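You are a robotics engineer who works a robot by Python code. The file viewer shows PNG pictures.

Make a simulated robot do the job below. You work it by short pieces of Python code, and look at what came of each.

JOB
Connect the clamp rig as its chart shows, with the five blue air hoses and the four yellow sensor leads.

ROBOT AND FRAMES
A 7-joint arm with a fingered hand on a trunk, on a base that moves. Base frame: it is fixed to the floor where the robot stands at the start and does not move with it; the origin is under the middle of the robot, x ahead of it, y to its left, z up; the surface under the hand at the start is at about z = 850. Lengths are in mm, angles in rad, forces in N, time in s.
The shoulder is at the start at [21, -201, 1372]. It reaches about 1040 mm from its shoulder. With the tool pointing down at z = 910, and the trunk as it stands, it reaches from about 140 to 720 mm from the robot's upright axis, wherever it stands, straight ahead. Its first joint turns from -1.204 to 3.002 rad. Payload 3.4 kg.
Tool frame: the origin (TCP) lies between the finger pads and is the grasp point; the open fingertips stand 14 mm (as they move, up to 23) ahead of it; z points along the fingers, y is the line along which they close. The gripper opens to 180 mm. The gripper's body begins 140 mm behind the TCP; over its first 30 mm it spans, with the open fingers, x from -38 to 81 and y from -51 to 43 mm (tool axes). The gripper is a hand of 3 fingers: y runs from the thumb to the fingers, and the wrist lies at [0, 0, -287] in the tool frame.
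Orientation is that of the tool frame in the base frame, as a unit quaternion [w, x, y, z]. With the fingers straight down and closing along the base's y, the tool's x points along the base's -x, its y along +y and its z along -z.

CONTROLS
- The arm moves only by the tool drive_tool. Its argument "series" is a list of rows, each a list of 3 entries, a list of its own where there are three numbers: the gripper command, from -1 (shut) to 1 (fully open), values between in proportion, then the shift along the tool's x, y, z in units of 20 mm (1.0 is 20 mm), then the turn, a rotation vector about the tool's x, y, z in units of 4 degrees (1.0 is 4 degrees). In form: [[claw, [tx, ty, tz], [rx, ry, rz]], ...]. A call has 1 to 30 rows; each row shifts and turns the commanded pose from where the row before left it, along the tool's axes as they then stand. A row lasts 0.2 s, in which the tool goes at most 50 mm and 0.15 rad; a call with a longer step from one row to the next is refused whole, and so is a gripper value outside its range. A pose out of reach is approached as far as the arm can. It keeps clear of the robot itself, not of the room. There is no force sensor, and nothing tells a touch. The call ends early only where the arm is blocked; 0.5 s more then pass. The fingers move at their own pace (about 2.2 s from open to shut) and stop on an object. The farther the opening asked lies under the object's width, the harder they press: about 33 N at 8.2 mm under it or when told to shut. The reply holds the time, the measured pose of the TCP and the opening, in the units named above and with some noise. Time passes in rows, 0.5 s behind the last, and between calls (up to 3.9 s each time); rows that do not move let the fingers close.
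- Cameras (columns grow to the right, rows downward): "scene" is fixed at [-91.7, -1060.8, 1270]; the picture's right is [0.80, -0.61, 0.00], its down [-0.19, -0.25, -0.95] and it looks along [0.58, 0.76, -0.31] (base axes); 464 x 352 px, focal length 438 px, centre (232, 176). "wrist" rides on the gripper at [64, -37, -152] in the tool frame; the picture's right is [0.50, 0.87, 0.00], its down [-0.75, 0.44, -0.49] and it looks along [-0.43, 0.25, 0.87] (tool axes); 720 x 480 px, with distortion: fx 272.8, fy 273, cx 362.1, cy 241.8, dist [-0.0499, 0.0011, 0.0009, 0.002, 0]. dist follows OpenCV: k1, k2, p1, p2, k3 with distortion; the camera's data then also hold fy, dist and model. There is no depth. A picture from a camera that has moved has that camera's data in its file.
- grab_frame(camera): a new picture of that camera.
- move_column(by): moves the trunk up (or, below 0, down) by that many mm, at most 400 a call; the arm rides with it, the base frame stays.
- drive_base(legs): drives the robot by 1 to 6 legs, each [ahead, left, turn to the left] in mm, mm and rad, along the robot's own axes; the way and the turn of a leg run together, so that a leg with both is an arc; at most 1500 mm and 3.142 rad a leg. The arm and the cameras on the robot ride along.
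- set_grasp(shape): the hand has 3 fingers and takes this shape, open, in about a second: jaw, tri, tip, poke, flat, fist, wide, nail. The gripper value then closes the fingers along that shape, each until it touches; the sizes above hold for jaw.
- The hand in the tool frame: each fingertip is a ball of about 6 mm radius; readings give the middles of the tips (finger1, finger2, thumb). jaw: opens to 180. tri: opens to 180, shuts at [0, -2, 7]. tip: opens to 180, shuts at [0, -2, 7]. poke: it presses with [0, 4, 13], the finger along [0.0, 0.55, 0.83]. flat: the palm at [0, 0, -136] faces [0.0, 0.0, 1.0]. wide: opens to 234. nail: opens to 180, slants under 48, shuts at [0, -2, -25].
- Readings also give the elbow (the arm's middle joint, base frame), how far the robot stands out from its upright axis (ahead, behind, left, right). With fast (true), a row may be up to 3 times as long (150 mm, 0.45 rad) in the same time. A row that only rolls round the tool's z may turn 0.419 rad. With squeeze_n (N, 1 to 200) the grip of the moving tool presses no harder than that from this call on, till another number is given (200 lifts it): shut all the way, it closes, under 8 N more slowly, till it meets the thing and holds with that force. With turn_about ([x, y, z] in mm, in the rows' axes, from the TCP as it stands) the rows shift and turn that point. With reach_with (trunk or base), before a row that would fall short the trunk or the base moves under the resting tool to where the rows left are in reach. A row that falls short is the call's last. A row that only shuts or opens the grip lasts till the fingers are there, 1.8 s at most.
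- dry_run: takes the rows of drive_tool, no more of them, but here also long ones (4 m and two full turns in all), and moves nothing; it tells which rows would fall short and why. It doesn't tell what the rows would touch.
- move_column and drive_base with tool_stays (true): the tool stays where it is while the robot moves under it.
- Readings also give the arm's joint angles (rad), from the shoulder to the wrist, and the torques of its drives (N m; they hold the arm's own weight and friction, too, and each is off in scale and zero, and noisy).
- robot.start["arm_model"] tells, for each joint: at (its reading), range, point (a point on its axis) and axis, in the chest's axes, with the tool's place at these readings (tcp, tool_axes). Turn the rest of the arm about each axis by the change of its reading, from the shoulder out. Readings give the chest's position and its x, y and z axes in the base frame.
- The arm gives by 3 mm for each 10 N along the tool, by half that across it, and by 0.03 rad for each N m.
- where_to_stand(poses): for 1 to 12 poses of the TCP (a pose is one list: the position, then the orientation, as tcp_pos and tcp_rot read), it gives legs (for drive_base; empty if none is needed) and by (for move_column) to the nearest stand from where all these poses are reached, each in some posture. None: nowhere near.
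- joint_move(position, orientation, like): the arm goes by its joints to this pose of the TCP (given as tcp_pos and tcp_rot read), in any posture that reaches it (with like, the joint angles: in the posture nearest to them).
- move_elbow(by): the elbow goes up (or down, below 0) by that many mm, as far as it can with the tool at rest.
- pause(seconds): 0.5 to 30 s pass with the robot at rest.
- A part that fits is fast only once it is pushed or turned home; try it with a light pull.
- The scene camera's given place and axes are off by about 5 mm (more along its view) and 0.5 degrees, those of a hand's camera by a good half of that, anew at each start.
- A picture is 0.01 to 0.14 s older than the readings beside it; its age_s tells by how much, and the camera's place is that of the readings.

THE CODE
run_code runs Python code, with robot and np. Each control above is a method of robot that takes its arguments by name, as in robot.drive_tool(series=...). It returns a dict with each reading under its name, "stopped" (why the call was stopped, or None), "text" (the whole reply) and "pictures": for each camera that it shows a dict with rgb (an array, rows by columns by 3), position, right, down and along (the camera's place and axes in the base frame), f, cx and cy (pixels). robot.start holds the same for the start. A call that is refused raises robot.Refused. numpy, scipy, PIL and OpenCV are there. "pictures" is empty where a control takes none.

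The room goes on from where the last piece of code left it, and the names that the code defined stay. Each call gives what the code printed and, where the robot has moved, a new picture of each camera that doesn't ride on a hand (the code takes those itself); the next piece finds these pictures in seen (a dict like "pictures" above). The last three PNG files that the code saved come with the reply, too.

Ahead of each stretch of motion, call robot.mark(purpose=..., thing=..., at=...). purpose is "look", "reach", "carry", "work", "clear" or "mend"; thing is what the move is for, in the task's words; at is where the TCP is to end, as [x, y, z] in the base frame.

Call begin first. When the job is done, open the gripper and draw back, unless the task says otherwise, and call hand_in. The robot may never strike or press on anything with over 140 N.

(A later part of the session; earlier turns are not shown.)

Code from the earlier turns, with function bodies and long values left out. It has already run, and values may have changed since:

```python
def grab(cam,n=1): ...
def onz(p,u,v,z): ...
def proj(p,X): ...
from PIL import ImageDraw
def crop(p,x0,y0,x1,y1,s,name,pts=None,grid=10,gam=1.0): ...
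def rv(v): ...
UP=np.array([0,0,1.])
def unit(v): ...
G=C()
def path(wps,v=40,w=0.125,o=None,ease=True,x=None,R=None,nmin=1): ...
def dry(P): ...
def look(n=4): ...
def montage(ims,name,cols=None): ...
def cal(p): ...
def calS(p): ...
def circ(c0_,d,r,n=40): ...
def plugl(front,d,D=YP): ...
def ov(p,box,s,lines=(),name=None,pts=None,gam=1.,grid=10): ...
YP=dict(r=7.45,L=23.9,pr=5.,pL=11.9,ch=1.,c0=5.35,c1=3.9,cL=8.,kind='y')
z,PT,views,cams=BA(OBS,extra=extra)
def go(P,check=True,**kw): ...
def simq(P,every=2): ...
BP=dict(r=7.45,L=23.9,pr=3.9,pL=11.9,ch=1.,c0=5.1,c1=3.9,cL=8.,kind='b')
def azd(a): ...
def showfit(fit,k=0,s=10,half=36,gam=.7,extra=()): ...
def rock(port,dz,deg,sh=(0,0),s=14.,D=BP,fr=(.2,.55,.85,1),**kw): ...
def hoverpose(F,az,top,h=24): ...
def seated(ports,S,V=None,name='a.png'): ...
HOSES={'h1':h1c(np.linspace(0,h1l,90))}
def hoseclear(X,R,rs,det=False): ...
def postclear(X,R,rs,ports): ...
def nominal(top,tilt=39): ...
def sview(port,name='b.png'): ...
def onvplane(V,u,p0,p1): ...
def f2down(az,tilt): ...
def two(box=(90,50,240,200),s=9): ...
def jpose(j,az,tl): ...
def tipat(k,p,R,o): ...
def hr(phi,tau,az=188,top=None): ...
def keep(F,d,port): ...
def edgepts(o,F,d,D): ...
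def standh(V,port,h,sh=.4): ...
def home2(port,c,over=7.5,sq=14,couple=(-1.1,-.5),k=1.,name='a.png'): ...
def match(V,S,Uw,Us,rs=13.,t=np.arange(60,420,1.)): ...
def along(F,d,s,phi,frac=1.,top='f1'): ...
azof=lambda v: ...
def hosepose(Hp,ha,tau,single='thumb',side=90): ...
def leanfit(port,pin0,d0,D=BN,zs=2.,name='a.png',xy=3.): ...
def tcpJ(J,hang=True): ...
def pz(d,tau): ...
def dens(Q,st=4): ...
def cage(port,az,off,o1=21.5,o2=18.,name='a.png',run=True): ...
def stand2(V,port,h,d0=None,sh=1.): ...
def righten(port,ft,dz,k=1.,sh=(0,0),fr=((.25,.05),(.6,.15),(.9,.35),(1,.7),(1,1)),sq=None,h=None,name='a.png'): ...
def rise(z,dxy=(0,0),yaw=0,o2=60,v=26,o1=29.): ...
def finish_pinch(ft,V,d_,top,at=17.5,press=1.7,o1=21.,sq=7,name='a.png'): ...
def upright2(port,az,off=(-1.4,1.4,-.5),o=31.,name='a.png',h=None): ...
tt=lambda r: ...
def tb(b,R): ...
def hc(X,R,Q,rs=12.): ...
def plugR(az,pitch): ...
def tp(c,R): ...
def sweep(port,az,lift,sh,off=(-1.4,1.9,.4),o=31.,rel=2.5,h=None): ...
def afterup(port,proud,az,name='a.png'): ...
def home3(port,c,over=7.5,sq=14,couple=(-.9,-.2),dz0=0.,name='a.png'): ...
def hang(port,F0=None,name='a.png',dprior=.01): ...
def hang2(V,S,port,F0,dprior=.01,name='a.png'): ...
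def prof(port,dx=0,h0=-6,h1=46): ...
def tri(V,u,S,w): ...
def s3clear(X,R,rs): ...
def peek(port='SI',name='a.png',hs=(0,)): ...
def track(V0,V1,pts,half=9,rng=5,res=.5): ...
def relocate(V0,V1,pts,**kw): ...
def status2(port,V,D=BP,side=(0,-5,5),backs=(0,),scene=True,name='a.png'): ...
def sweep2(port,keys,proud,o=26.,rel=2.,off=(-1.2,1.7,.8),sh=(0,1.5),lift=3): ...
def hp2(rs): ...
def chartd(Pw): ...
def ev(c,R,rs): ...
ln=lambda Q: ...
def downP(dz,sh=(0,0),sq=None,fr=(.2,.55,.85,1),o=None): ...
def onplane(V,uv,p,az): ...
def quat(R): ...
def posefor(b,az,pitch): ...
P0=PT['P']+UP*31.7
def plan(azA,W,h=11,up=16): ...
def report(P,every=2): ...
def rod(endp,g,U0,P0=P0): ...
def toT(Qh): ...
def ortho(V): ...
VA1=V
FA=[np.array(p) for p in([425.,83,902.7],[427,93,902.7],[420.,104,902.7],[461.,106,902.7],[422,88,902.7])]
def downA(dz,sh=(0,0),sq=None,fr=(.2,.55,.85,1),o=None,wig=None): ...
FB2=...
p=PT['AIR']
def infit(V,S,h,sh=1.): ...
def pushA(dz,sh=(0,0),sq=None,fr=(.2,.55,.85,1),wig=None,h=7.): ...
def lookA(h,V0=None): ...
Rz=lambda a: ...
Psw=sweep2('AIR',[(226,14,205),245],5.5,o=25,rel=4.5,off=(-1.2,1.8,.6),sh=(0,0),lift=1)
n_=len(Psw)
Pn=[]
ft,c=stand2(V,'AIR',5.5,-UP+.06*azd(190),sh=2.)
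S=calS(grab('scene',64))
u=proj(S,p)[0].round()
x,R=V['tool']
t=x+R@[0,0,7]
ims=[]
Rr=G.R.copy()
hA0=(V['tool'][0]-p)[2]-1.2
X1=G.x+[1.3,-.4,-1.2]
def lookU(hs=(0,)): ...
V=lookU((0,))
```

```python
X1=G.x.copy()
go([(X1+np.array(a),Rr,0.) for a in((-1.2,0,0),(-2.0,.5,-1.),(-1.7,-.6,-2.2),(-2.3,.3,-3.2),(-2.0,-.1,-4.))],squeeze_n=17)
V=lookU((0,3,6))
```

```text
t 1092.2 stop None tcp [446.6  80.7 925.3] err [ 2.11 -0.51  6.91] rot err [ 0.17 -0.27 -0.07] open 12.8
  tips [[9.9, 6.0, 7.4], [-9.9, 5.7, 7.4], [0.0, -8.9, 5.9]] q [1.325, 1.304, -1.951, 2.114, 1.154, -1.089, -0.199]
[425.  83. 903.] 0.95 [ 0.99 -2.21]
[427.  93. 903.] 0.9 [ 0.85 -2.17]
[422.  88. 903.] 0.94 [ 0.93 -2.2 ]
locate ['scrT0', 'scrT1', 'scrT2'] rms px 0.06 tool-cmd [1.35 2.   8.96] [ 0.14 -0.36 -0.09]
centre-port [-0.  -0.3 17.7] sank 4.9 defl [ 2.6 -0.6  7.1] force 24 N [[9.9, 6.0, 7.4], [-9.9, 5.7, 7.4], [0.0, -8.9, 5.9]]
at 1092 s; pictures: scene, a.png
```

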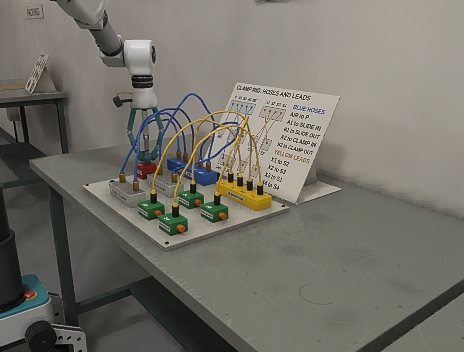

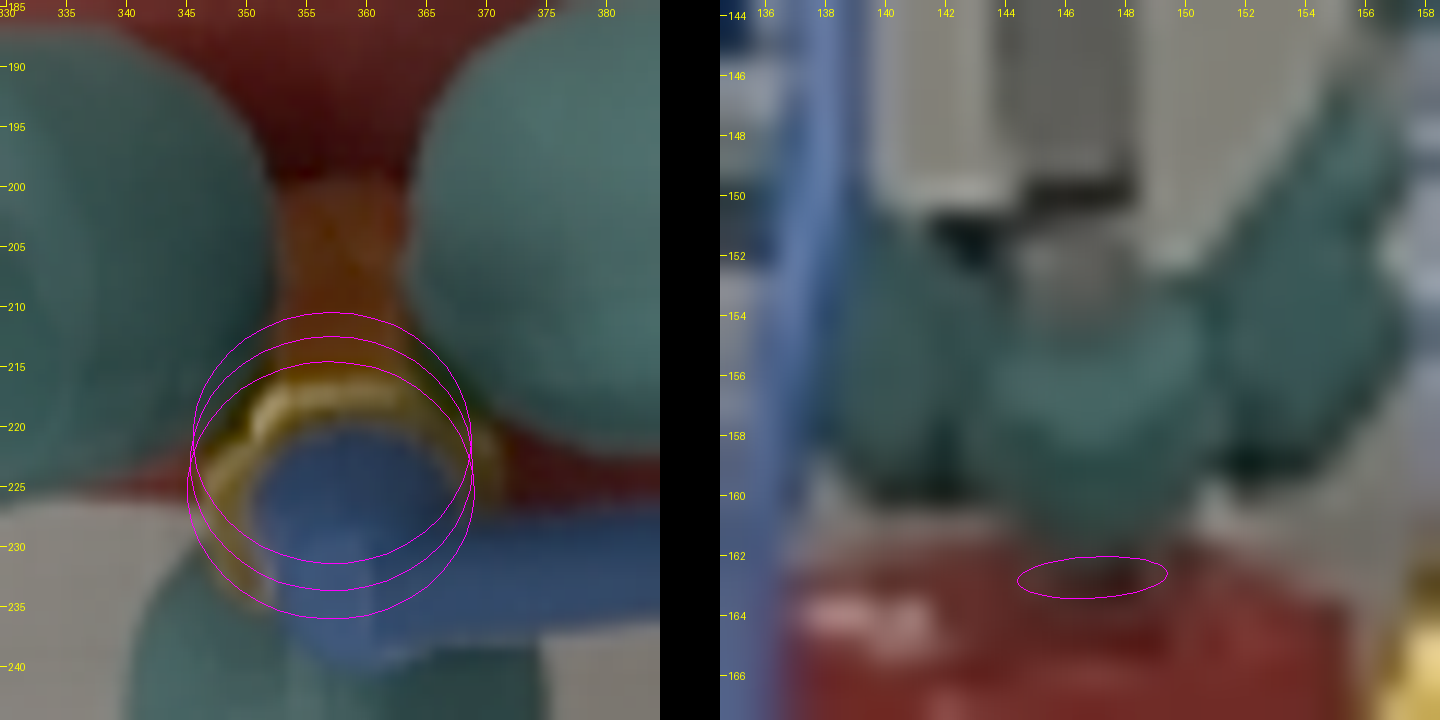

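```python
V=relocate(VA1,cal(look(40)),FA+FB2[:2],half=7,rng=6);G.V=V
im=V['rgb'].astype(float)
col=im[190:246,356:361].mean(1);print(np.c_[np.arange(190,246),col.round()].astype(int).tolist())
for h in(3,5,7,8.5):
    for tx in(0,.04,.08):
        d_=unit(np.array([-tx,-.02,-1]));F_=p-UP*2.5-d_*(h+2.5)
        print(h,tx,'front far edge %.1f'%proj(V,F_+[-6.7,0,0])[0][1],'shoulder far edge %.1f'%proj(V,F_-d_*23.2+[-6.7,0,0])[0][1],'shoulder c',proj(V,F_-d_*23.7)[0].round(1),'boot end',proj(V,F_-d_*31.7)[0].round(1))
crop(V,335,188,382,246,18,'a.png',gam=.55,grid=5)
```

```text
[425.  83. 903.] 0.95 [ 0.99 -2.21]
[427.  93. 903.] 0.9 [ 0.85 -2.17]
[422.  88. 903.] 0.94 [ 0.93 -2.2 ]
locate ['scrT0', 'scrT1', 'scrT2'] rms px 0.06 tool-cmd [1.35 2.   8.95] [ 0.14 -0.36 -0.09]
[[190, 38, 7, 6], [191, 35, 6, 5], [192, 32, 5, 4], [193, 29, 4, 3], [194, 27, 3, 3], [195, 25, 3, 2], [196, 23, 3, 2], [197, 22, 3, 2], [198, 20, 2, 1], [199, 23, 4, 2], [200, 32, 10, 5], [201, 38, 13, 5], [202, 40, 14, 3], [203, 41, 14, 2], [204, 42, 15, 2], [205, 42, 16, 3], [206, 43, 16, 3], [207, 41, 14, 2], [208, 40, 13, 2], [209, 40, 12, 1], [210, 41, 12, 1], [211, 44, 15, 2], [212, 46, 16, 3], [213, 48, 19, 3], [214, 49, 20, 2], [215, 48, 21, 0], [216, 60, 35, 6], [217, 81, 61, 26], [218, 68, 53, 22], [219, 39, 30, 11], [220, 28, 27, 24], [221, 19, 24, 35], [222, 13, 23, 41], [223, 13, 24, 45], [224, 13, 25, 47], [225, 14, 26, 48], [226, 14, 27, 50], [227, 14, 28, 53], [228, 15, 30, 58], [229, 18, 35, 65], [230, 22, 39, 71], [231, 23, 40, 72], [232, 24, 41, 73], [233, 25, 42, 73], [234, 25, 42, 74], [235, 26, 43, 75], [236, 26, 44, 77], [237, 26, 44, 77], [238, 26, 45, 76], [239, 26, 44, 70], [240, 25, 44, 61], [241, 24, 44, 51], [242, 25, 45, 47], [243, 28, 48, 48], [244, 29, 49, 49], [245, 27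, 48, 47]]
3 0 front far edge 198.7 shoulder far edge 212.9 shoulder c [358.1 223.4] boot end [358.3 229.6]
3 0.04 front far edge 199.0 shoulder far edge 214.7 shoulder c [357.9 225.2] boot end [358.1 231.8]
3 0.08 front far edge 199.3 shoulder far edge 216.4 shoulder c [357.8 226.8] boot end [357.9 234. ]
5 0 front far edge 199.8 shoulder far edge 214.3 shoulder c [358.1 224.9] boot end [358.3 231.2]
5 0.04 front far edge 200.2 shoulder far edge 216.2 shoulder c [358.  226.8] boot end [358.1 233.6]
5 0.08 front far edge 200.6 shoulder far edge 218.0 shoulder c [357.8 228.6] boot end [357.9 235.9]
7 0 front far edge 200.9 shoulder far edge 215.8 shoulder c [358.2 226.4] boot end [358.4 232.9]
7 0.04 front far edge 201.4 shoulder far edge 217.8 shoulder c [358.  228.4] boot end [358.2 235.4]
7 0.08 front far edge 202.0 shoulder far edge 219.7 shoulder c [357.8 230.3] boot end [357.9 237.8]
8.5 0 front far edge 201.8 shoulder far edge 216.8 shoulder c [358.2 227.6] boot end [358.4 234.1]
8.5 0.04 front far edge 202.4 shoulder far edge 219.0 shoulder c [358.  229.7] boot end [358.2 236.8]
8.5 0.08 front far edge 203.0 shoulder far edge 221.0 shoulder c [357.8 231.7] boot end [357.9 239.3]
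at 1092 s; pictures: a.png
```

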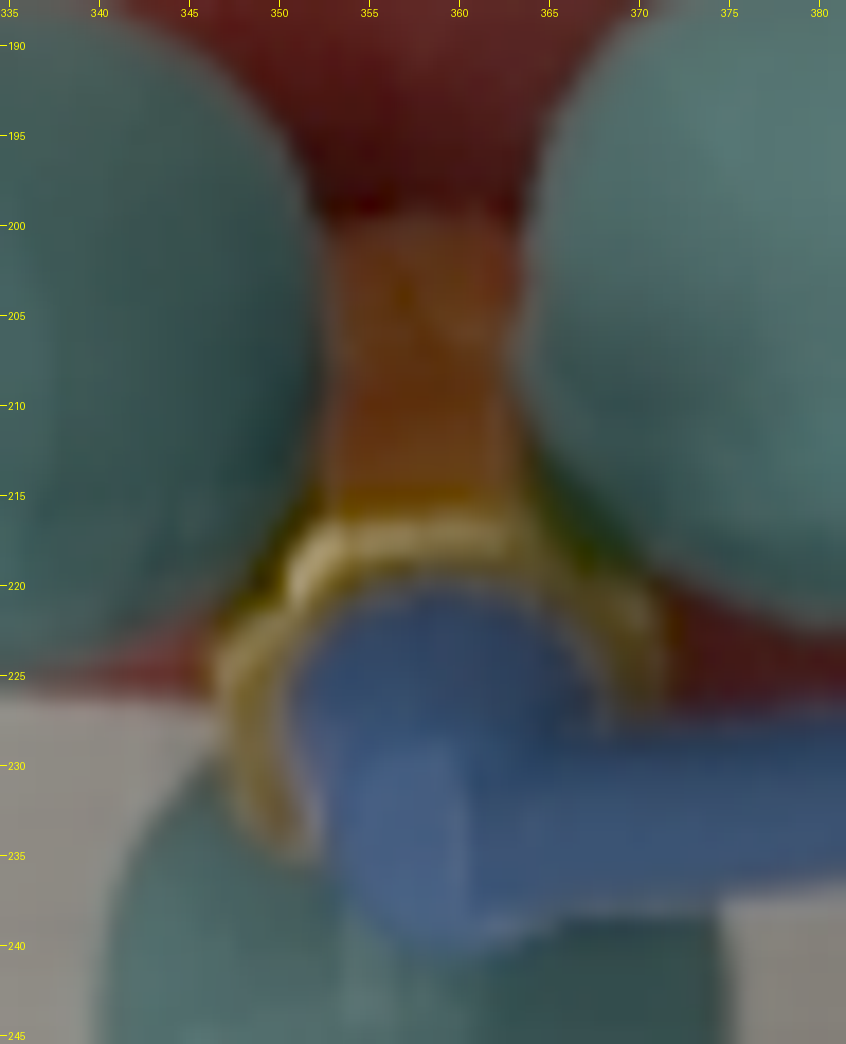

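```python
X1=G.x.copy()
go([(X1+np.array(a),Rr,0.) for a in((-.9,-.9,-.3),(-1.7,-.2,-1.),(-.9,.3,-1.7),(-.6,-.9,-2.3),(-1.5,-.9,-2.8),(-1.1,-.5,-3.))],squeeze_n=19)
V=lookU((0,3,6))
im=V['rgb'].astype(float);print(np.c_[np.arange(194,222),im[194:222,356:361].mean(1)[:,:2].round()].astype(int).tolist())
for h in(0,2,4):
    for tx in(0,.04):
        d_=unit(np.array([-tx,-.02,-1]));F_=p-UP*2.5-d_*(h+2.5)
        print(h,tx,'front far edge %.1f'%proj(V,F_+[-6.7,0,0])[0][1],'shoulder far edge %.1f'%proj(V,F_-d_*23.2+[-6.7,0,0])[0][1])
```

```text
t 1093.6 stop None tcp [445.7  81.8 920.8] err [2.31 1.09 5.41] rot err [ 0.29 -0.3  -0.07] open 13.1
  tips [[9.0, 6.6, 5.5], [-11.0, 4.4, 5.9], [0.0, -8.9, 5.9]] q [1.314, 1.302, -1.953, 2.11, 1.145, -1.08, -0.195]
[425.  83. 903.] 0.94 [-0.17 -1.18]
[427.  93. 903.] 0.86 [-0.38 -1.17]
[422.  88. 903.] 0.91 [-0.25 -1.19]
locate ['scrT0', 'scrT1', 'scrT2'] rms px 0.09 tool-cmd [1.28 2.33 7.24] [ 0.15 -0.3  -0.14]
centre-port [-1.2 -0.4 12.9] sank 9.7 defl [ 2.5 -0.3  5.3] force 18 N [[9.0, 6.6, 5.5], [-11.0, 4.4, 5.9], [0.0, -8.9, 5.9]]
[[194, 32, 5], [195, 30, 5], [196, 27, 4], [197, 25, 3], [198, 23, 3], [199, 22, 3], [200, 22, 2], [201, 26, 5], [202, 29, 6], [203, 32, 6], [204, 34, 8], [205, 35, 9], [206, 36, 10], [207, 36, 10], [208, 35, 8], [209, 35, 7], [210, 35, 7], [211, 36, 7], [212, 38, 9], [213, 41, 11], [214, 43, 12], [215, 44, 14], [216, 44, 16], [217, 58, 34], [218, 77, 58], [219, 62, 48], [220, 37, 29], [221, 26, 26]]
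0 0 front far edge 201.3 shoulder far edge 215.9
0 0.04 front far edge 201.5 shoulder far edge 217.5
2 0 front far edge 202.4 shoulder far edge 217.4
2 0.04 front far edge 202.7 shoulder far edge 219.1
4 0 front far edge 203.6 shoulder far edge 218.8
4 0.04 front far edge 204.0 shoulder far edge 220.7
at 1094 s; pictures: scene, a.png
```

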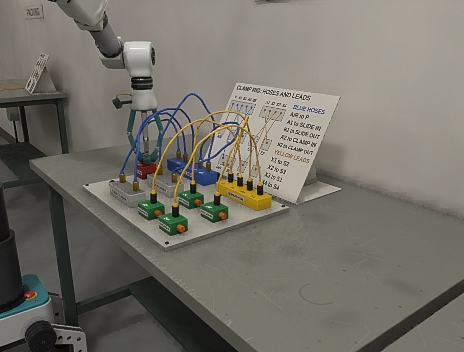

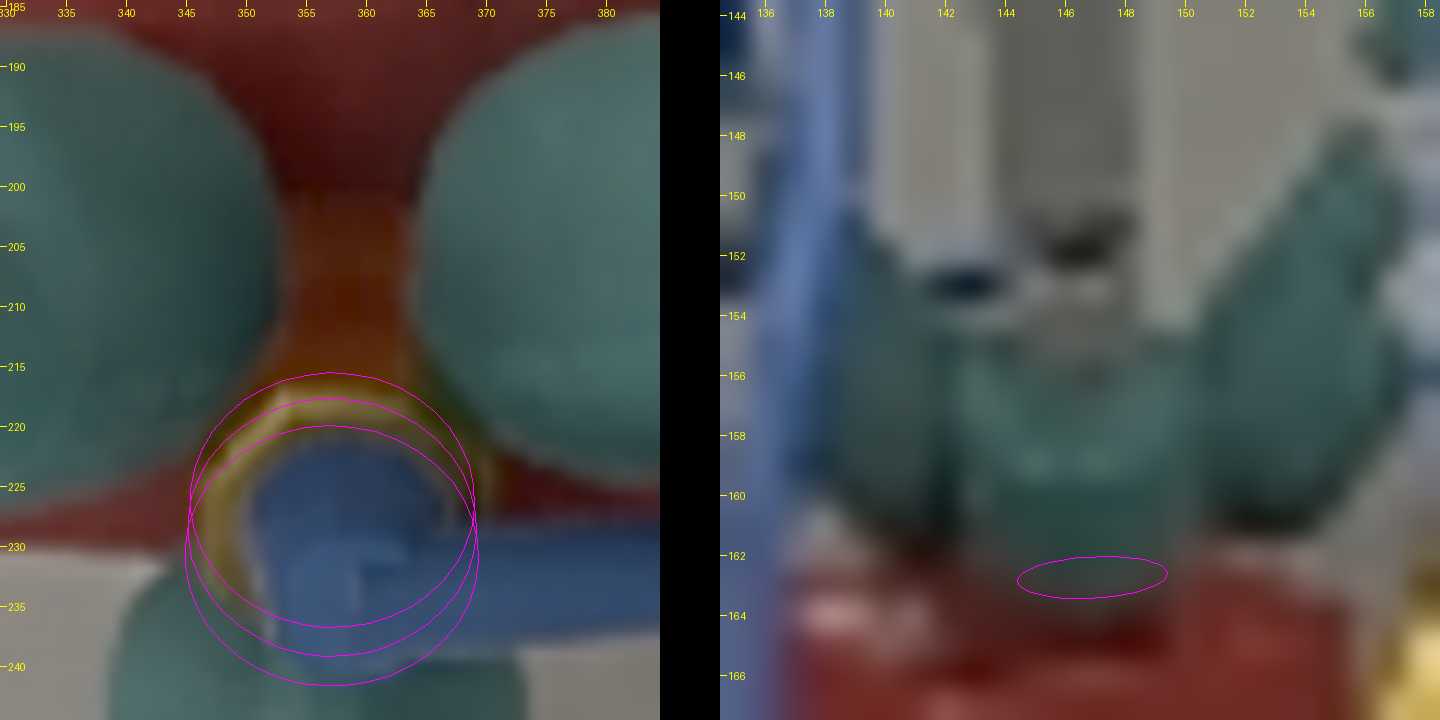

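```python
def edges(V):
    im=V['rgb'].astype(float);print(np.c_[np.arange(196,221),im[196:221,356:361].mean(1)[:,:2].round()].astype(int).tolist())
    for h in(0,2):
        for tx in(0,.04):
            d_=unit(np.array([-tx,-.02,-1]));F_=p-UP*2.5-d_*(h+2.5)
            print(h,tx,'front far edge %.1f'%proj(V,F_+[-6.7,0,0])[0][1],'shoulder far edge %.1f'%proj(V,F_-d_*23.2+[-6.7,0,0])[0][1])
X1=G.x.copy()
go([(X1+np.array(a),Rr,0.) for a in((-.2,0,-1.),(-.4,0,-2.1),(-.45,0,-2.5))],squeeze_n=19)
V=lookU((0,));edges(V)
```

```text
t 1094.6 stop None tcp [445.5  81.  920. ] err [2.56 0.29 7.11] rot err [ 0.26 -0.41 -0.07] open 13.7
  tips [[9.0, 6.6, 5.5], [-10.5, 5.8, 6.3], [0.0, -8.9, 5.9]] q [1.312, 1.302, -1.953, 2.107, 1.143, -1.077, -0.197]
[425.  83. 903.] 0.95 [ 0.03 -2.34]
[427.  93. 903.] 0.85 [-0.06 -2.31]
[422.  88. 903.] 0.93 [ 0.02 -2.33]
locate ['scrT0', 'scrT1', 'scrT2'] rms px 0.04 tool-cmd [1.59 2.07 8.99] [ 0.03 -0.41 -0.21]
centre-port [-1.3 -0.7 12.2] sank 10.4 defl [ 2.9 -0.5  7.1] force 24 N [[9.0, 6.6, 5.5], [-10.5, 5.8, 6.3], [0.0, -8.9, 5.9]]
[[196, 28, 4], [197, 26, 4], [198, 24, 3], [199, 23, 3], [200, 23, 2], [201, 23, 2], [202, 27, 5], [203, 31, 8], [204, 33, 8], [205, 34, 9], [206, 34, 9], [207, 34, 9], [208, 34, 8], [209, 35, 8], [210, 37, 9], [211, 38, 9], [212, 38, 10], [213, 40, 11], [214, 42, 13], [215, 43, 14], [216, 43, 15], [217, 50, 26], [218, 68, 49], [219, 63, 49], [220, 38, 30]]
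0 0 front far edge 201.9 shoulder far edge 216.7
0 0.04 front far edge 202.1 shoulder far edge 218.3
2 0 front far edge 203.1 shoulder far edge 218.2
2 0.04 front far edge 203.3 shoulder far edge 219.9
at 1095 s; pictures: scene, a.png
```

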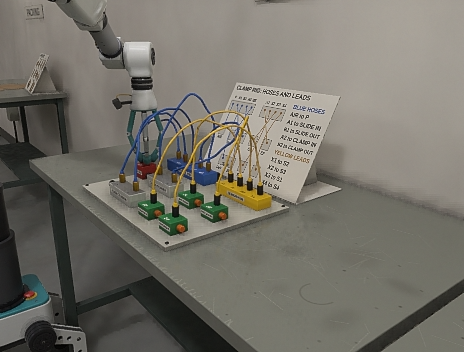

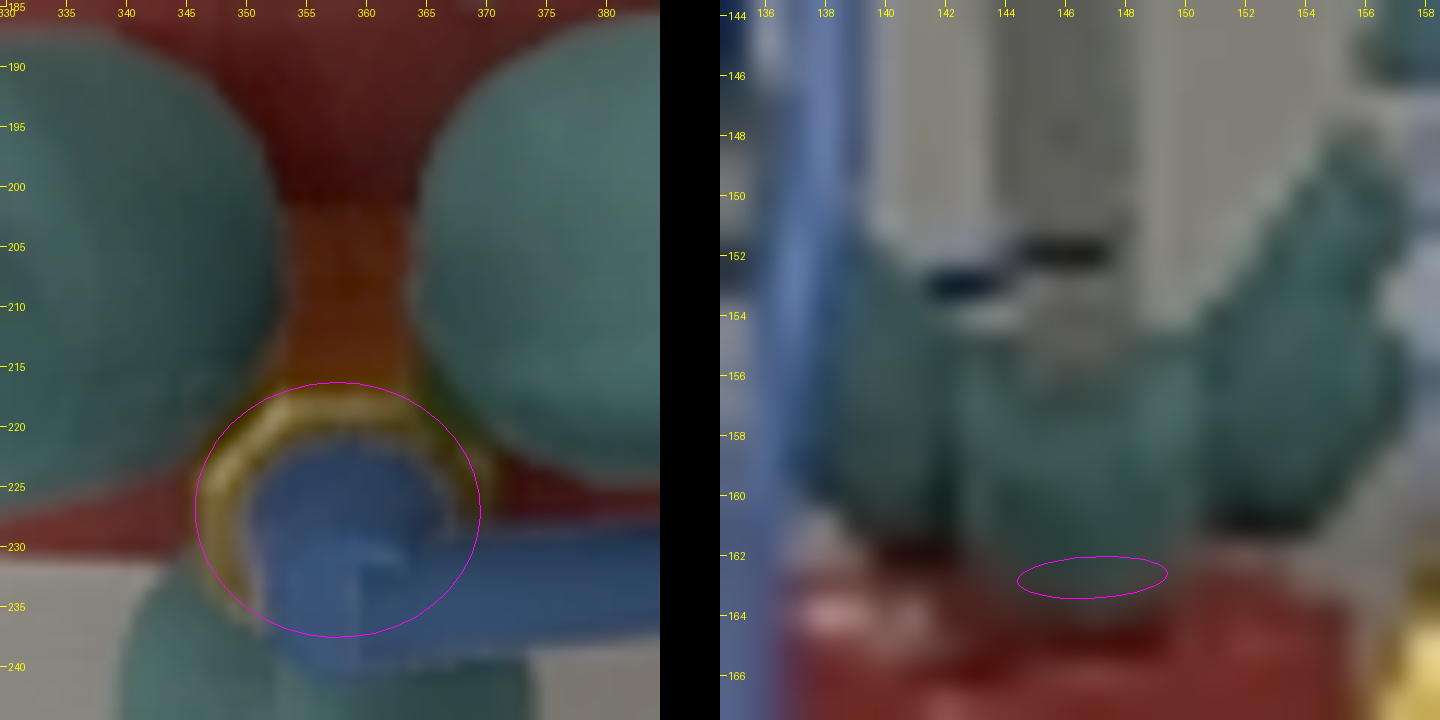

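```python
X1=G.x.copy()
robot.mark(purpose='work',thing=G.thing+', light pull test at AIR',at=(X1+[3,-.3,11.8]).tolist())
go([(X1+np.array([3.,-.3,11.8])*t,Rr,0.) for t in(.45,.82,1)],squeeze_n=16)
V=lookU((0,));edges(V)
```

```text
t 1096.5 stop None tcp [445.1  80.6 922.9] err [-0.84  0.19 -1.79] rot err [ 0.05  0.22 -0.18] open 11.5
  tips [[8.7, 7.0, 7.5], [-9.7, 5.8, 7.2], [0.0, -8.9, 5.9]] q [1.318, 1.302, -1.944, 2.114, 1.159, -1.096, -0.199]
[425.  83. 903.] 0.97 [ 0.06 -2.06]
[427.  93. 903.] 0.86 [-0.06 -2.06]
[422.  88. 903.] 0.95 [ 0.03 -2.05]
locate ['scrT0', 'scrT1', 'scrT2'] rms px 0.06 tool-cmd [-0.85  1.72 -1.06] [ 0.14  0.27 -0.1 ]
centre-port [-0.8 -1.4 13.9] sank 8.7 defl [ 0.4 -0.9 -3. ] force -10 N [[8.7, 7.0, 7.5], [-9.7, 5.8, 7.2], [0.0, -8.9, 5.9]]
[[196, 26, 4], [197, 24, 4], [198, 23, 3], [199, 22, 3], [200, 25, 5], [201, 29, 6], [202, 31, 6], [203, 33, 7], [204, 34, 7], [205, 35, 8], [206, 34, 6], [207, 33, 5], [208, 34, 6], [209, 35, 7], [210, 36, 7], [211, 38, 8], [212, 39, 9], [213, 40, 11], [214, 40, 12], [215, 61, 35], [216, 92, 70], [217, 76, 59], [218, 41, 31], [219, 26, 25], [220, 14, 20]]
0 0 front far edge 200.6 shoulder far edge 214.6
0 0.04 front far edge 200.7 shoulder far edge 216.2
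2 0 front far edge 201.6 shoulder far edge 216.0
2 0.04 front far edge 201.9 shoulder far edge 217.7
at 1096 s; pictures: scene, a.png
```

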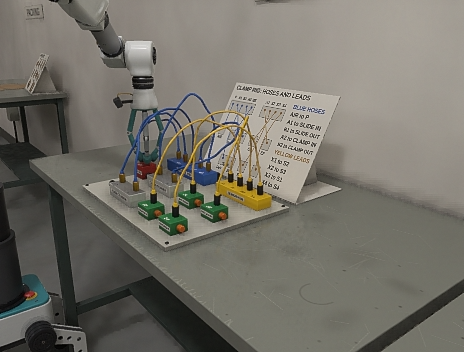

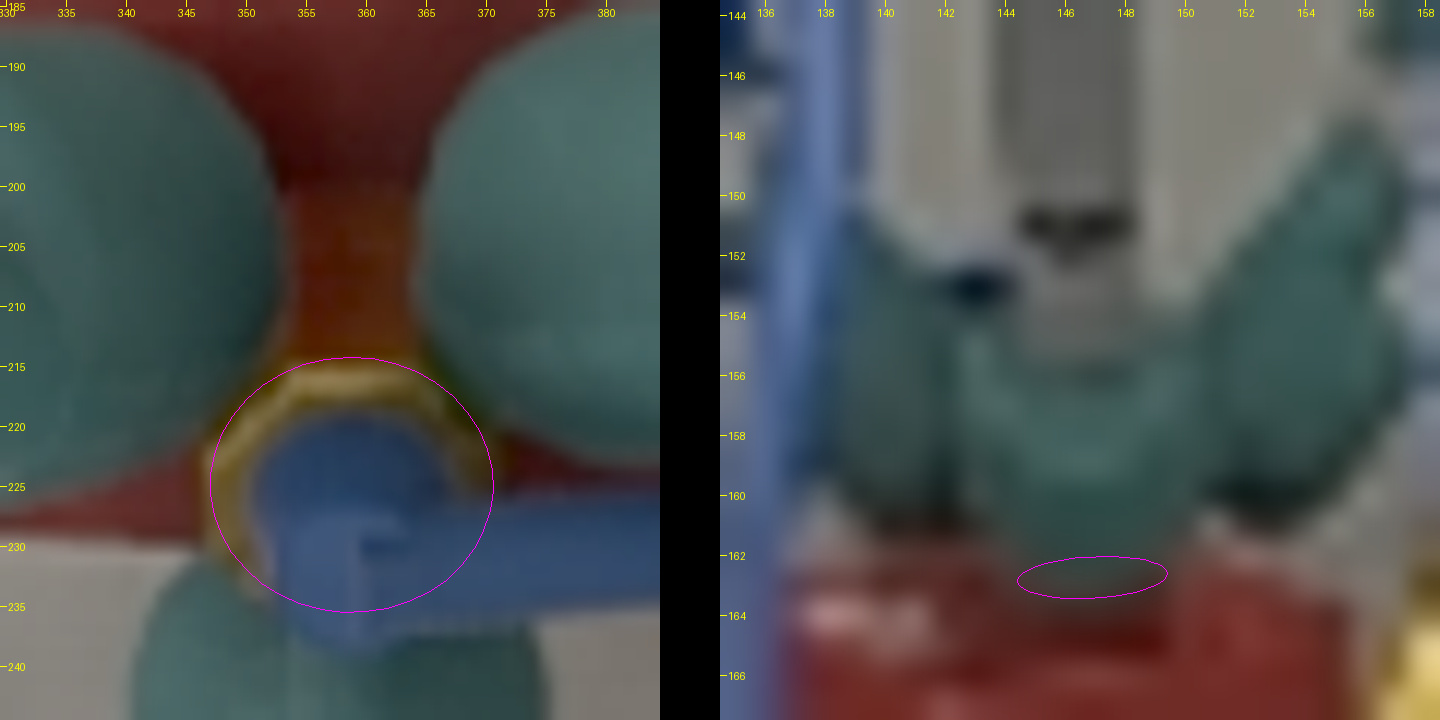

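```python
V=G.V;S=G.S
# model of the new loop, for the clearance check
gk=.005
T_=toT(dens(np.array([P0,P0+[5,15,55],[560,170,1020],[500,235,1000],[435,190,955],p+UP*31.7])))
X_,T=rod(p+UP*31.7,gk,T_);HOSES['h5']=dens(X_);print(X_[::2].round())
ov(V,(0,0,720,480),2,[X_],'a.png',gam=.8,grid=50)
X0=G.x.copy();R0=G.R.copy();Rz=lambda a:rv(UP*np.radians(a))@R0
Xs=X0-UP*3
P=[(Xs,R0,29.)]+path([(Xs+[-3,-1,14],Rz(10)),(Xs+[-5,0,45],Rz(15)),(Xs+[-8,20,110],Rz(12)),((430,215,1150),Rz(0))],v=28,w=.12,o=[29,30,50,179],x=Xs)
P=[(a,b,max(c,29)) for a,b,c in P]
for x_,R_,o in P:
    rs=4.3+o*.53;print(x_.round(),round(o),{k:min(v) for k,v in hoseclear(x_+[-1,2,1.5],R_,rs).items()})
print(dry(P)[:40]);simq(P,4)
```

```text
[[ 556.   90.  929.]
 [ 558.  102.  977.]
 [ 556.  136. 1013.]
 [ 540.  179. 1030.]
 [ 508.  217. 1023.]
 [ 469.  226.  994.]
 [ 441.  202.  962.]
 [ 433.  157.  942.]
 [ 440.  108.  935.]]
[446.  80. 922.] 29 {'h1': 127, 'h2': 44, 'h3': 59, 'y3': 231, 'h4': 33, 'h5': 5}
[445.  80. 924.] 29 {'h1': 129, 'h2': 41, 'h3': 59, 'y3': 229, 'h4': 34, 'h5': 7}
[443.  79. 936.] 29 {'h1': 130, 'h2': 38, 'h3': 59, 'y3': 226, 'h4': 33, 'h5': 6}
[441.  80. 964.] 30 {'h1': 138, 'h2': 41, 'h3': 51, 'y3': 223, 'h4': 24, 'h5': 19}
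[440.  85. 992.] 37 {'h1': 149, 'h2': 51, 'h3': 44, 'y3': 225, 'h4': 21, 'h5': 46}
[ 439.   94. 1018.] 46 {'h1': 163, 'h2': 64, 'h3': 54, 'y3': 235, 'h4': 34, 'h5': 67}
[ 437.  106. 1042.] 60 {'h1': 177, 'h2': 77, 'h3': 67, 'y3': 247, 'h4': 46, 'h5': 69}
[ 436.  119. 1065.] 81 {'h1': 191, 'h2': 93, 'h3': 77, 'y3': 257, 'h4': 60, 'h5': 70}
[ 435.  136. 1086.] 103 {'h1': 209, 'h2': 111, 'h3': 94, 'y3': 271, 'h4': 78, 'h5': 67}
[ 433.  155. 1106.] 125 {'h1': 229, 'h2': 129, 'h3': 113, 'y3': 289, 'h4': 96, 'h5': 71}
[ 432.  177. 1125.] 146 {'h1': 251, 'h2': 149, 'h3': 131, 'y3': 308, 'h4': 117, 'h5': 82}
[ 431.  202. 1142.] 168 {'h1': 274, 'h2': 172, 'h3': 153, 'y3': 327, 'h4': 140, 'h5': 99}
[ 430.  215. 1150.] 179 {'h1': 286, 'h2': 185, 'h3': 164, 'y3': 337, 'h4': 153, 'h5': 108}
every row is in reach
fingertips at the 
0 [ 1.3   1.31 -1.93  2.1   1.16 -1.08 -0.22] 0.0 0.0 [ 183. -105. 1387.] [ 446.   80. 1209.]
4 [ 1.38  1.39 -1.84  2.22  1.25 -1.23 -0.48] 0.0 0.0 [ 157. -115. 1406.] [ 440.   85. 1279.]
8 [ 1.51  1.37 -1.7   2.38  1.42 -1.45 -0.24] 0.0 0.0 [ 167. -113. 1422.] [ 435.  136. 1373.]
12 [ 1.62  1.22 -1.61  2.46  1.59 -1.56  0.11] 0.0 0.0 [ 224.  -91. 1440.] [ 430.  215. 1437.]
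at 1096 s; pictures: scene, a.png
```

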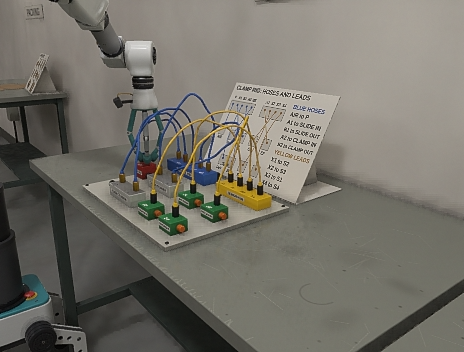

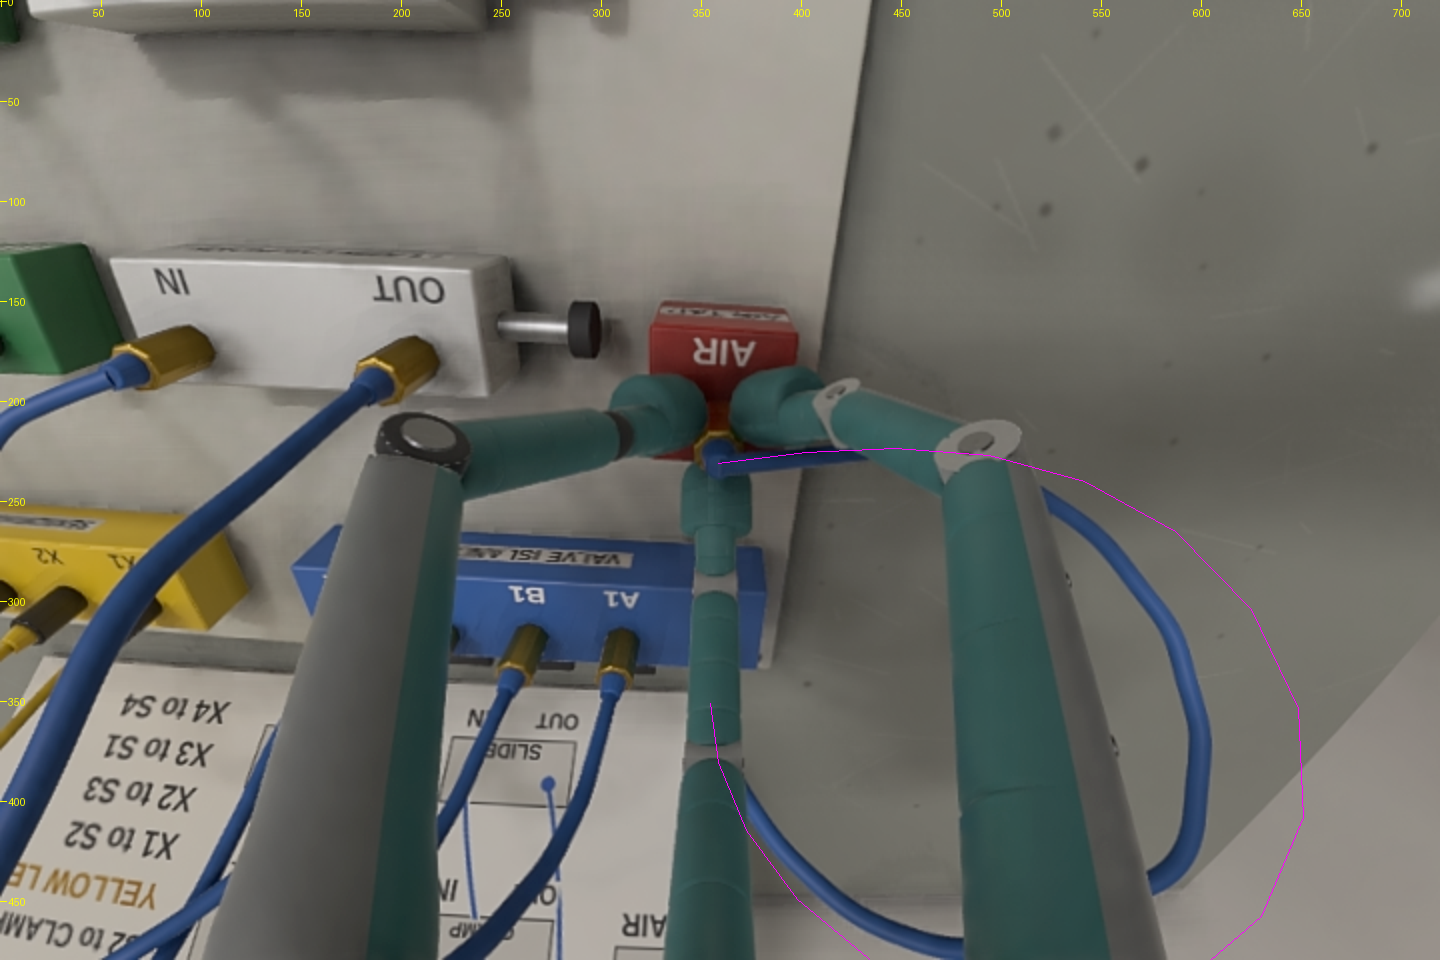

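```python
P=[(Xs,R0,29.)]+path([(Xs+[-3,-1,14],Rz(10)),(Xs+[-5,0,45],Rz(15)),(Xs+[-6,20,110],Rz(12)),((455,215,1150),Rz(0))],v=28,w=.12,o=[29,30,50,179],x=Xs)
P=[(a,b,max(c,29)) for a,b,c in P]
robot.mark(purpose='clear',thing='fifth blue hose, plug in AIR',at=P[-1][0].tolist())
go(P,squeeze_n=200)
V=cal(look(24));G.V=V;S=calS(grab('scene',96));G.S=S
crop(V,0,0,720,480,2,'b.png',grid=0,gam=.8);crop(S,80,70,300,260,7,'a.png',gam=.8,grid=0)
```

```text
t 1099.6 stop None tcp [ 454.7  216.4 1151.5] err [-0.3  1.4  1.5] rot err [0.14 0.09 0.04] open 127.8
  tips [[59.9, 33.8, 8.6], [-60.4, 35.8, 7.4], [-0.3, -69.7, 8.0]] q [1.66, 1.157, -1.658, 2.388, 1.592, -1.543, 0.101]
at 1100 s; pictures: scene, b.png, a.png
```

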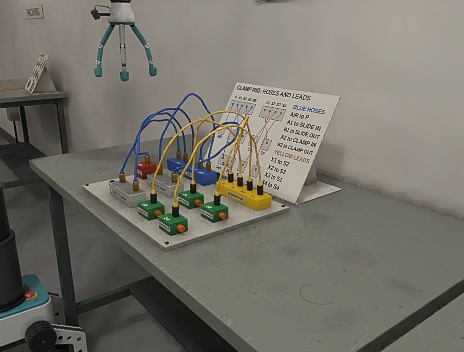

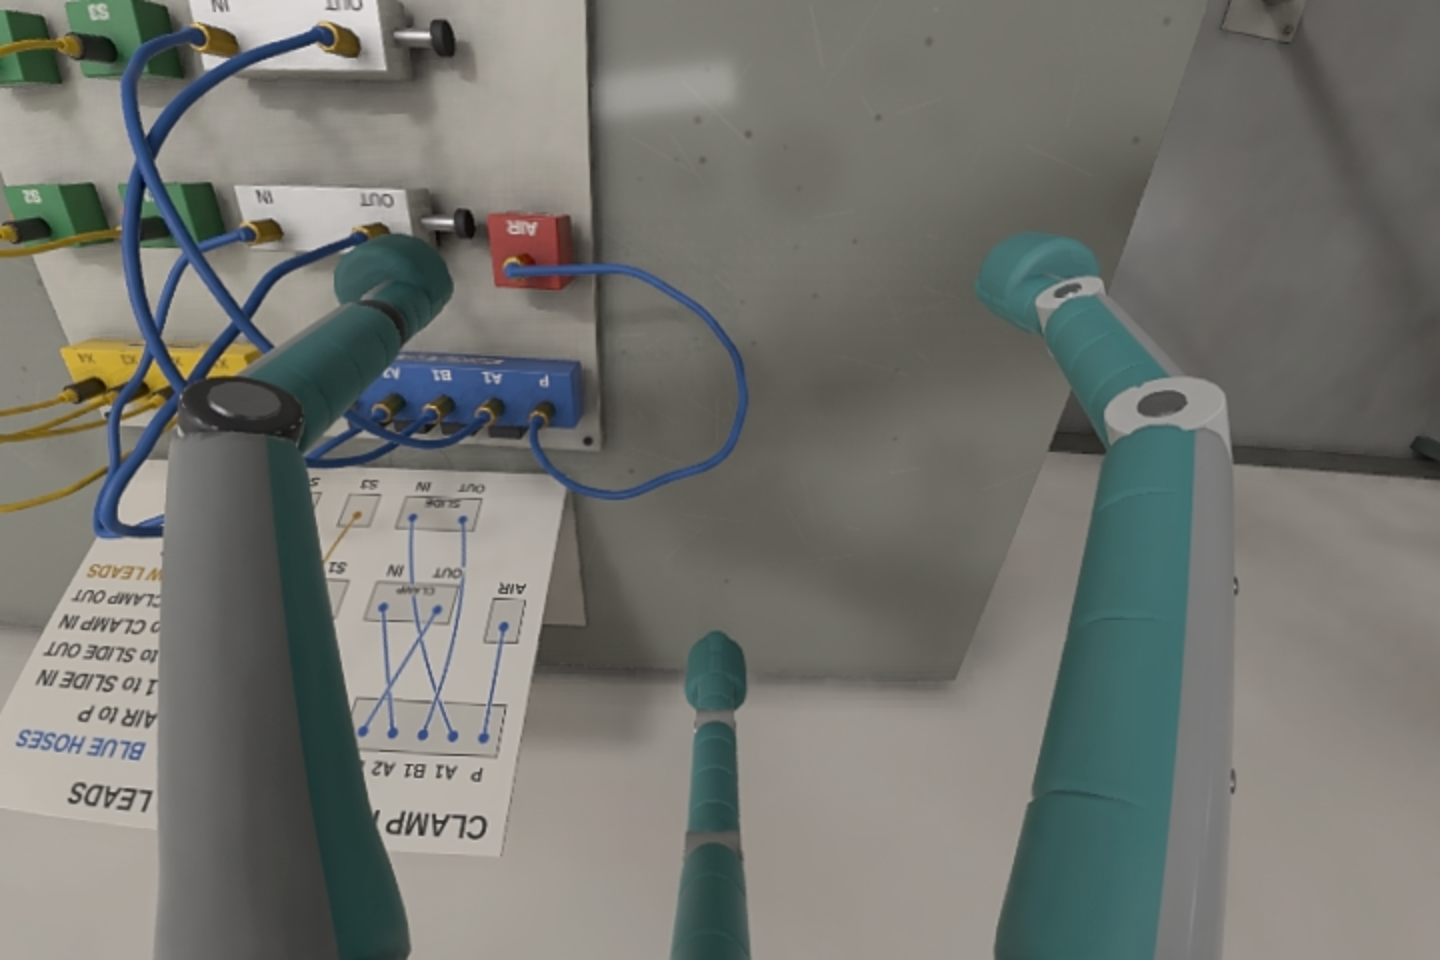

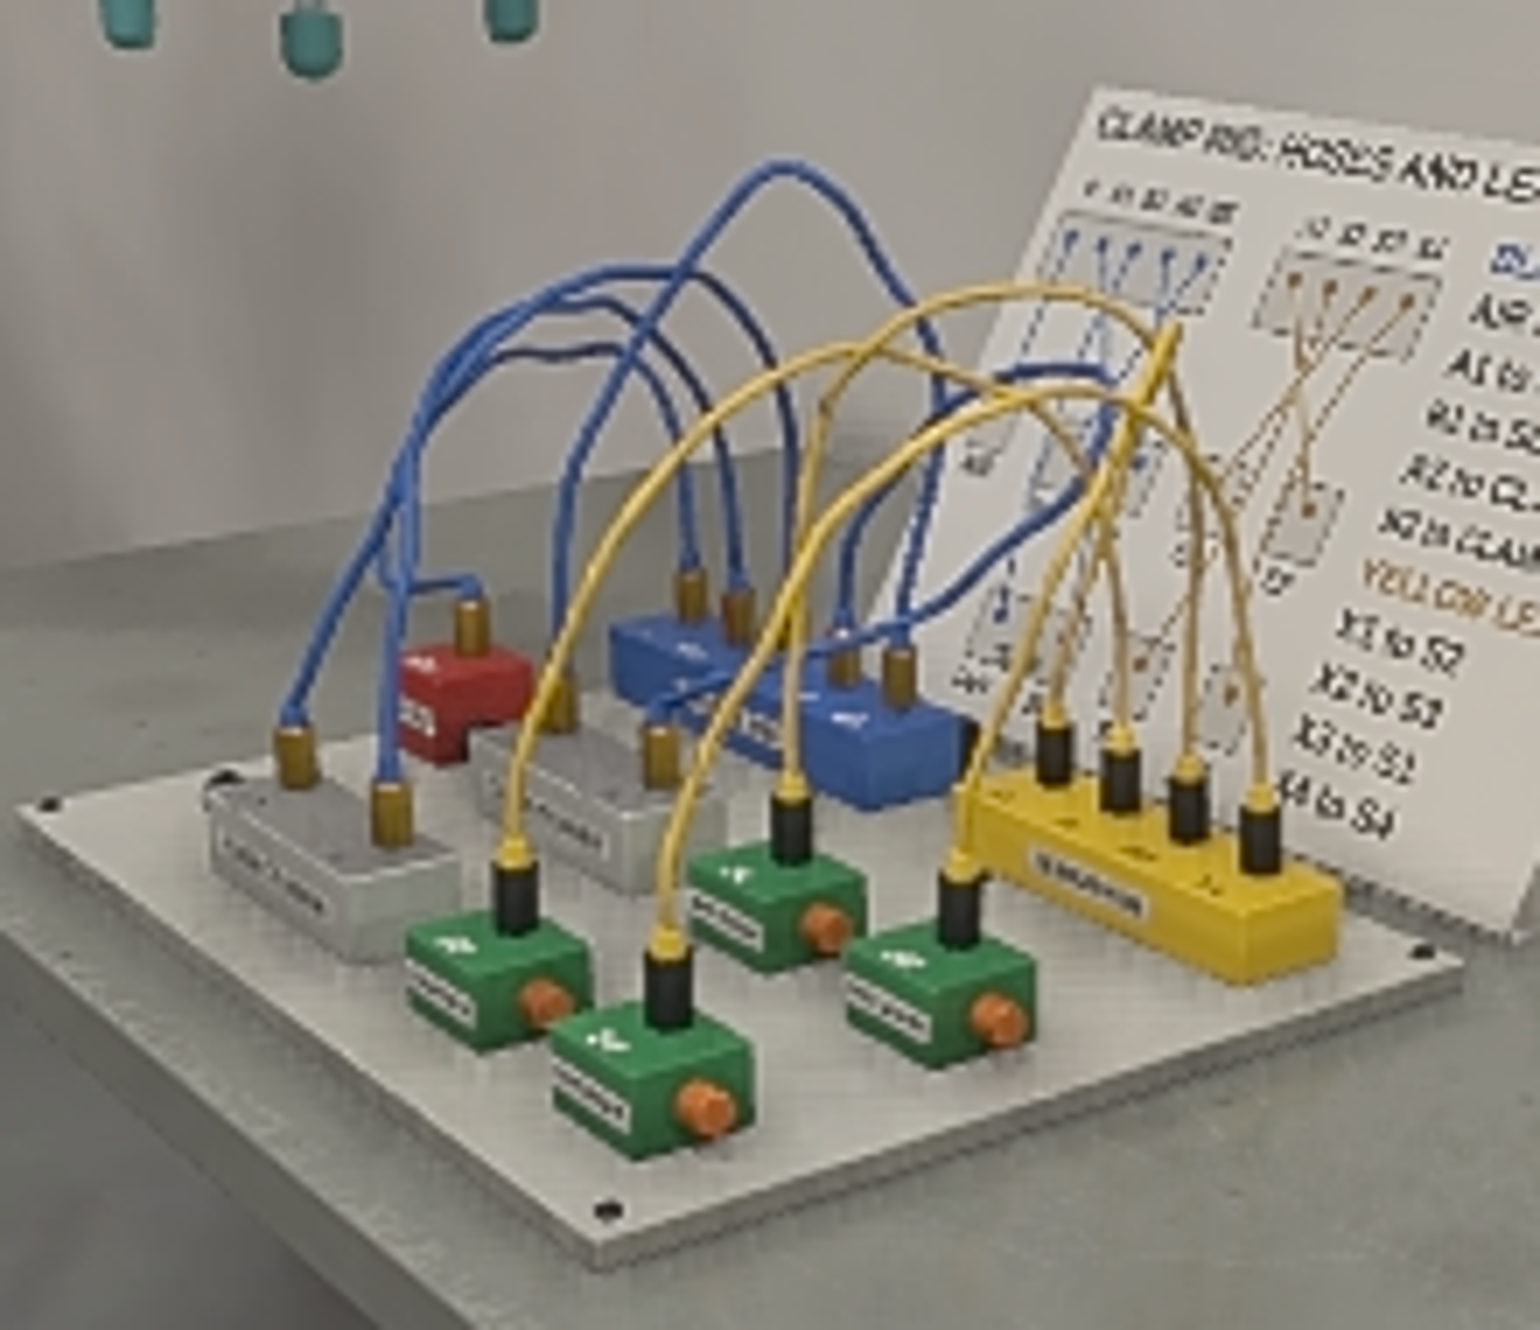

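```python
S=calS(grab('scene',128));print([k for k in PT if not k.startswith('scr')],YP)
def tile(k,D):
    u=proj(S,PT[k])[0].round();L=[circ(PT[k],UP,D['r']+.2),circ(PT[k]+UP*D['L'],UP,D['r']+.2)]
    im=ov(S,(u[0]-7,u[1]-16,u[0]+7,u[1]+4),22,L,gam=.75,grid=0);ImageDraw.Draw(im).text((4,4),k,fill=(255,255,0));return im
montage([tile(k,BP) for k in('AIR','P','A1','B1','A2','B2','SI','SO','CI','CO')],'a.png',5)
montage([tile(k,YP) for k in('X1','X2','X3','X4','S1','S2','S3','S4')],'b.png',4)
V=cal(look(24));crop(V,100,90,340,240,6,'c.png',grid=0,gam=.7)
```

```text
['S4', 'S3', 'S2', 'S1', 'X4', 'X3', 'X2', 'X1', 'SI', 'CI', 'CO', 'B2', 'A2', 'B1', 'A1', 'P', 'SO', 'AIR'] {'r': 7.45, 'L': 23.9, 'pr': 5.0, 'pL': 11.9, 'ch': 1.0, 'c0': 5.1, 'c1': 3.9, 'cL': 8.0, 'kind': 'y'}
at 1100 s; pictures: a.png, b.png, c.png
```

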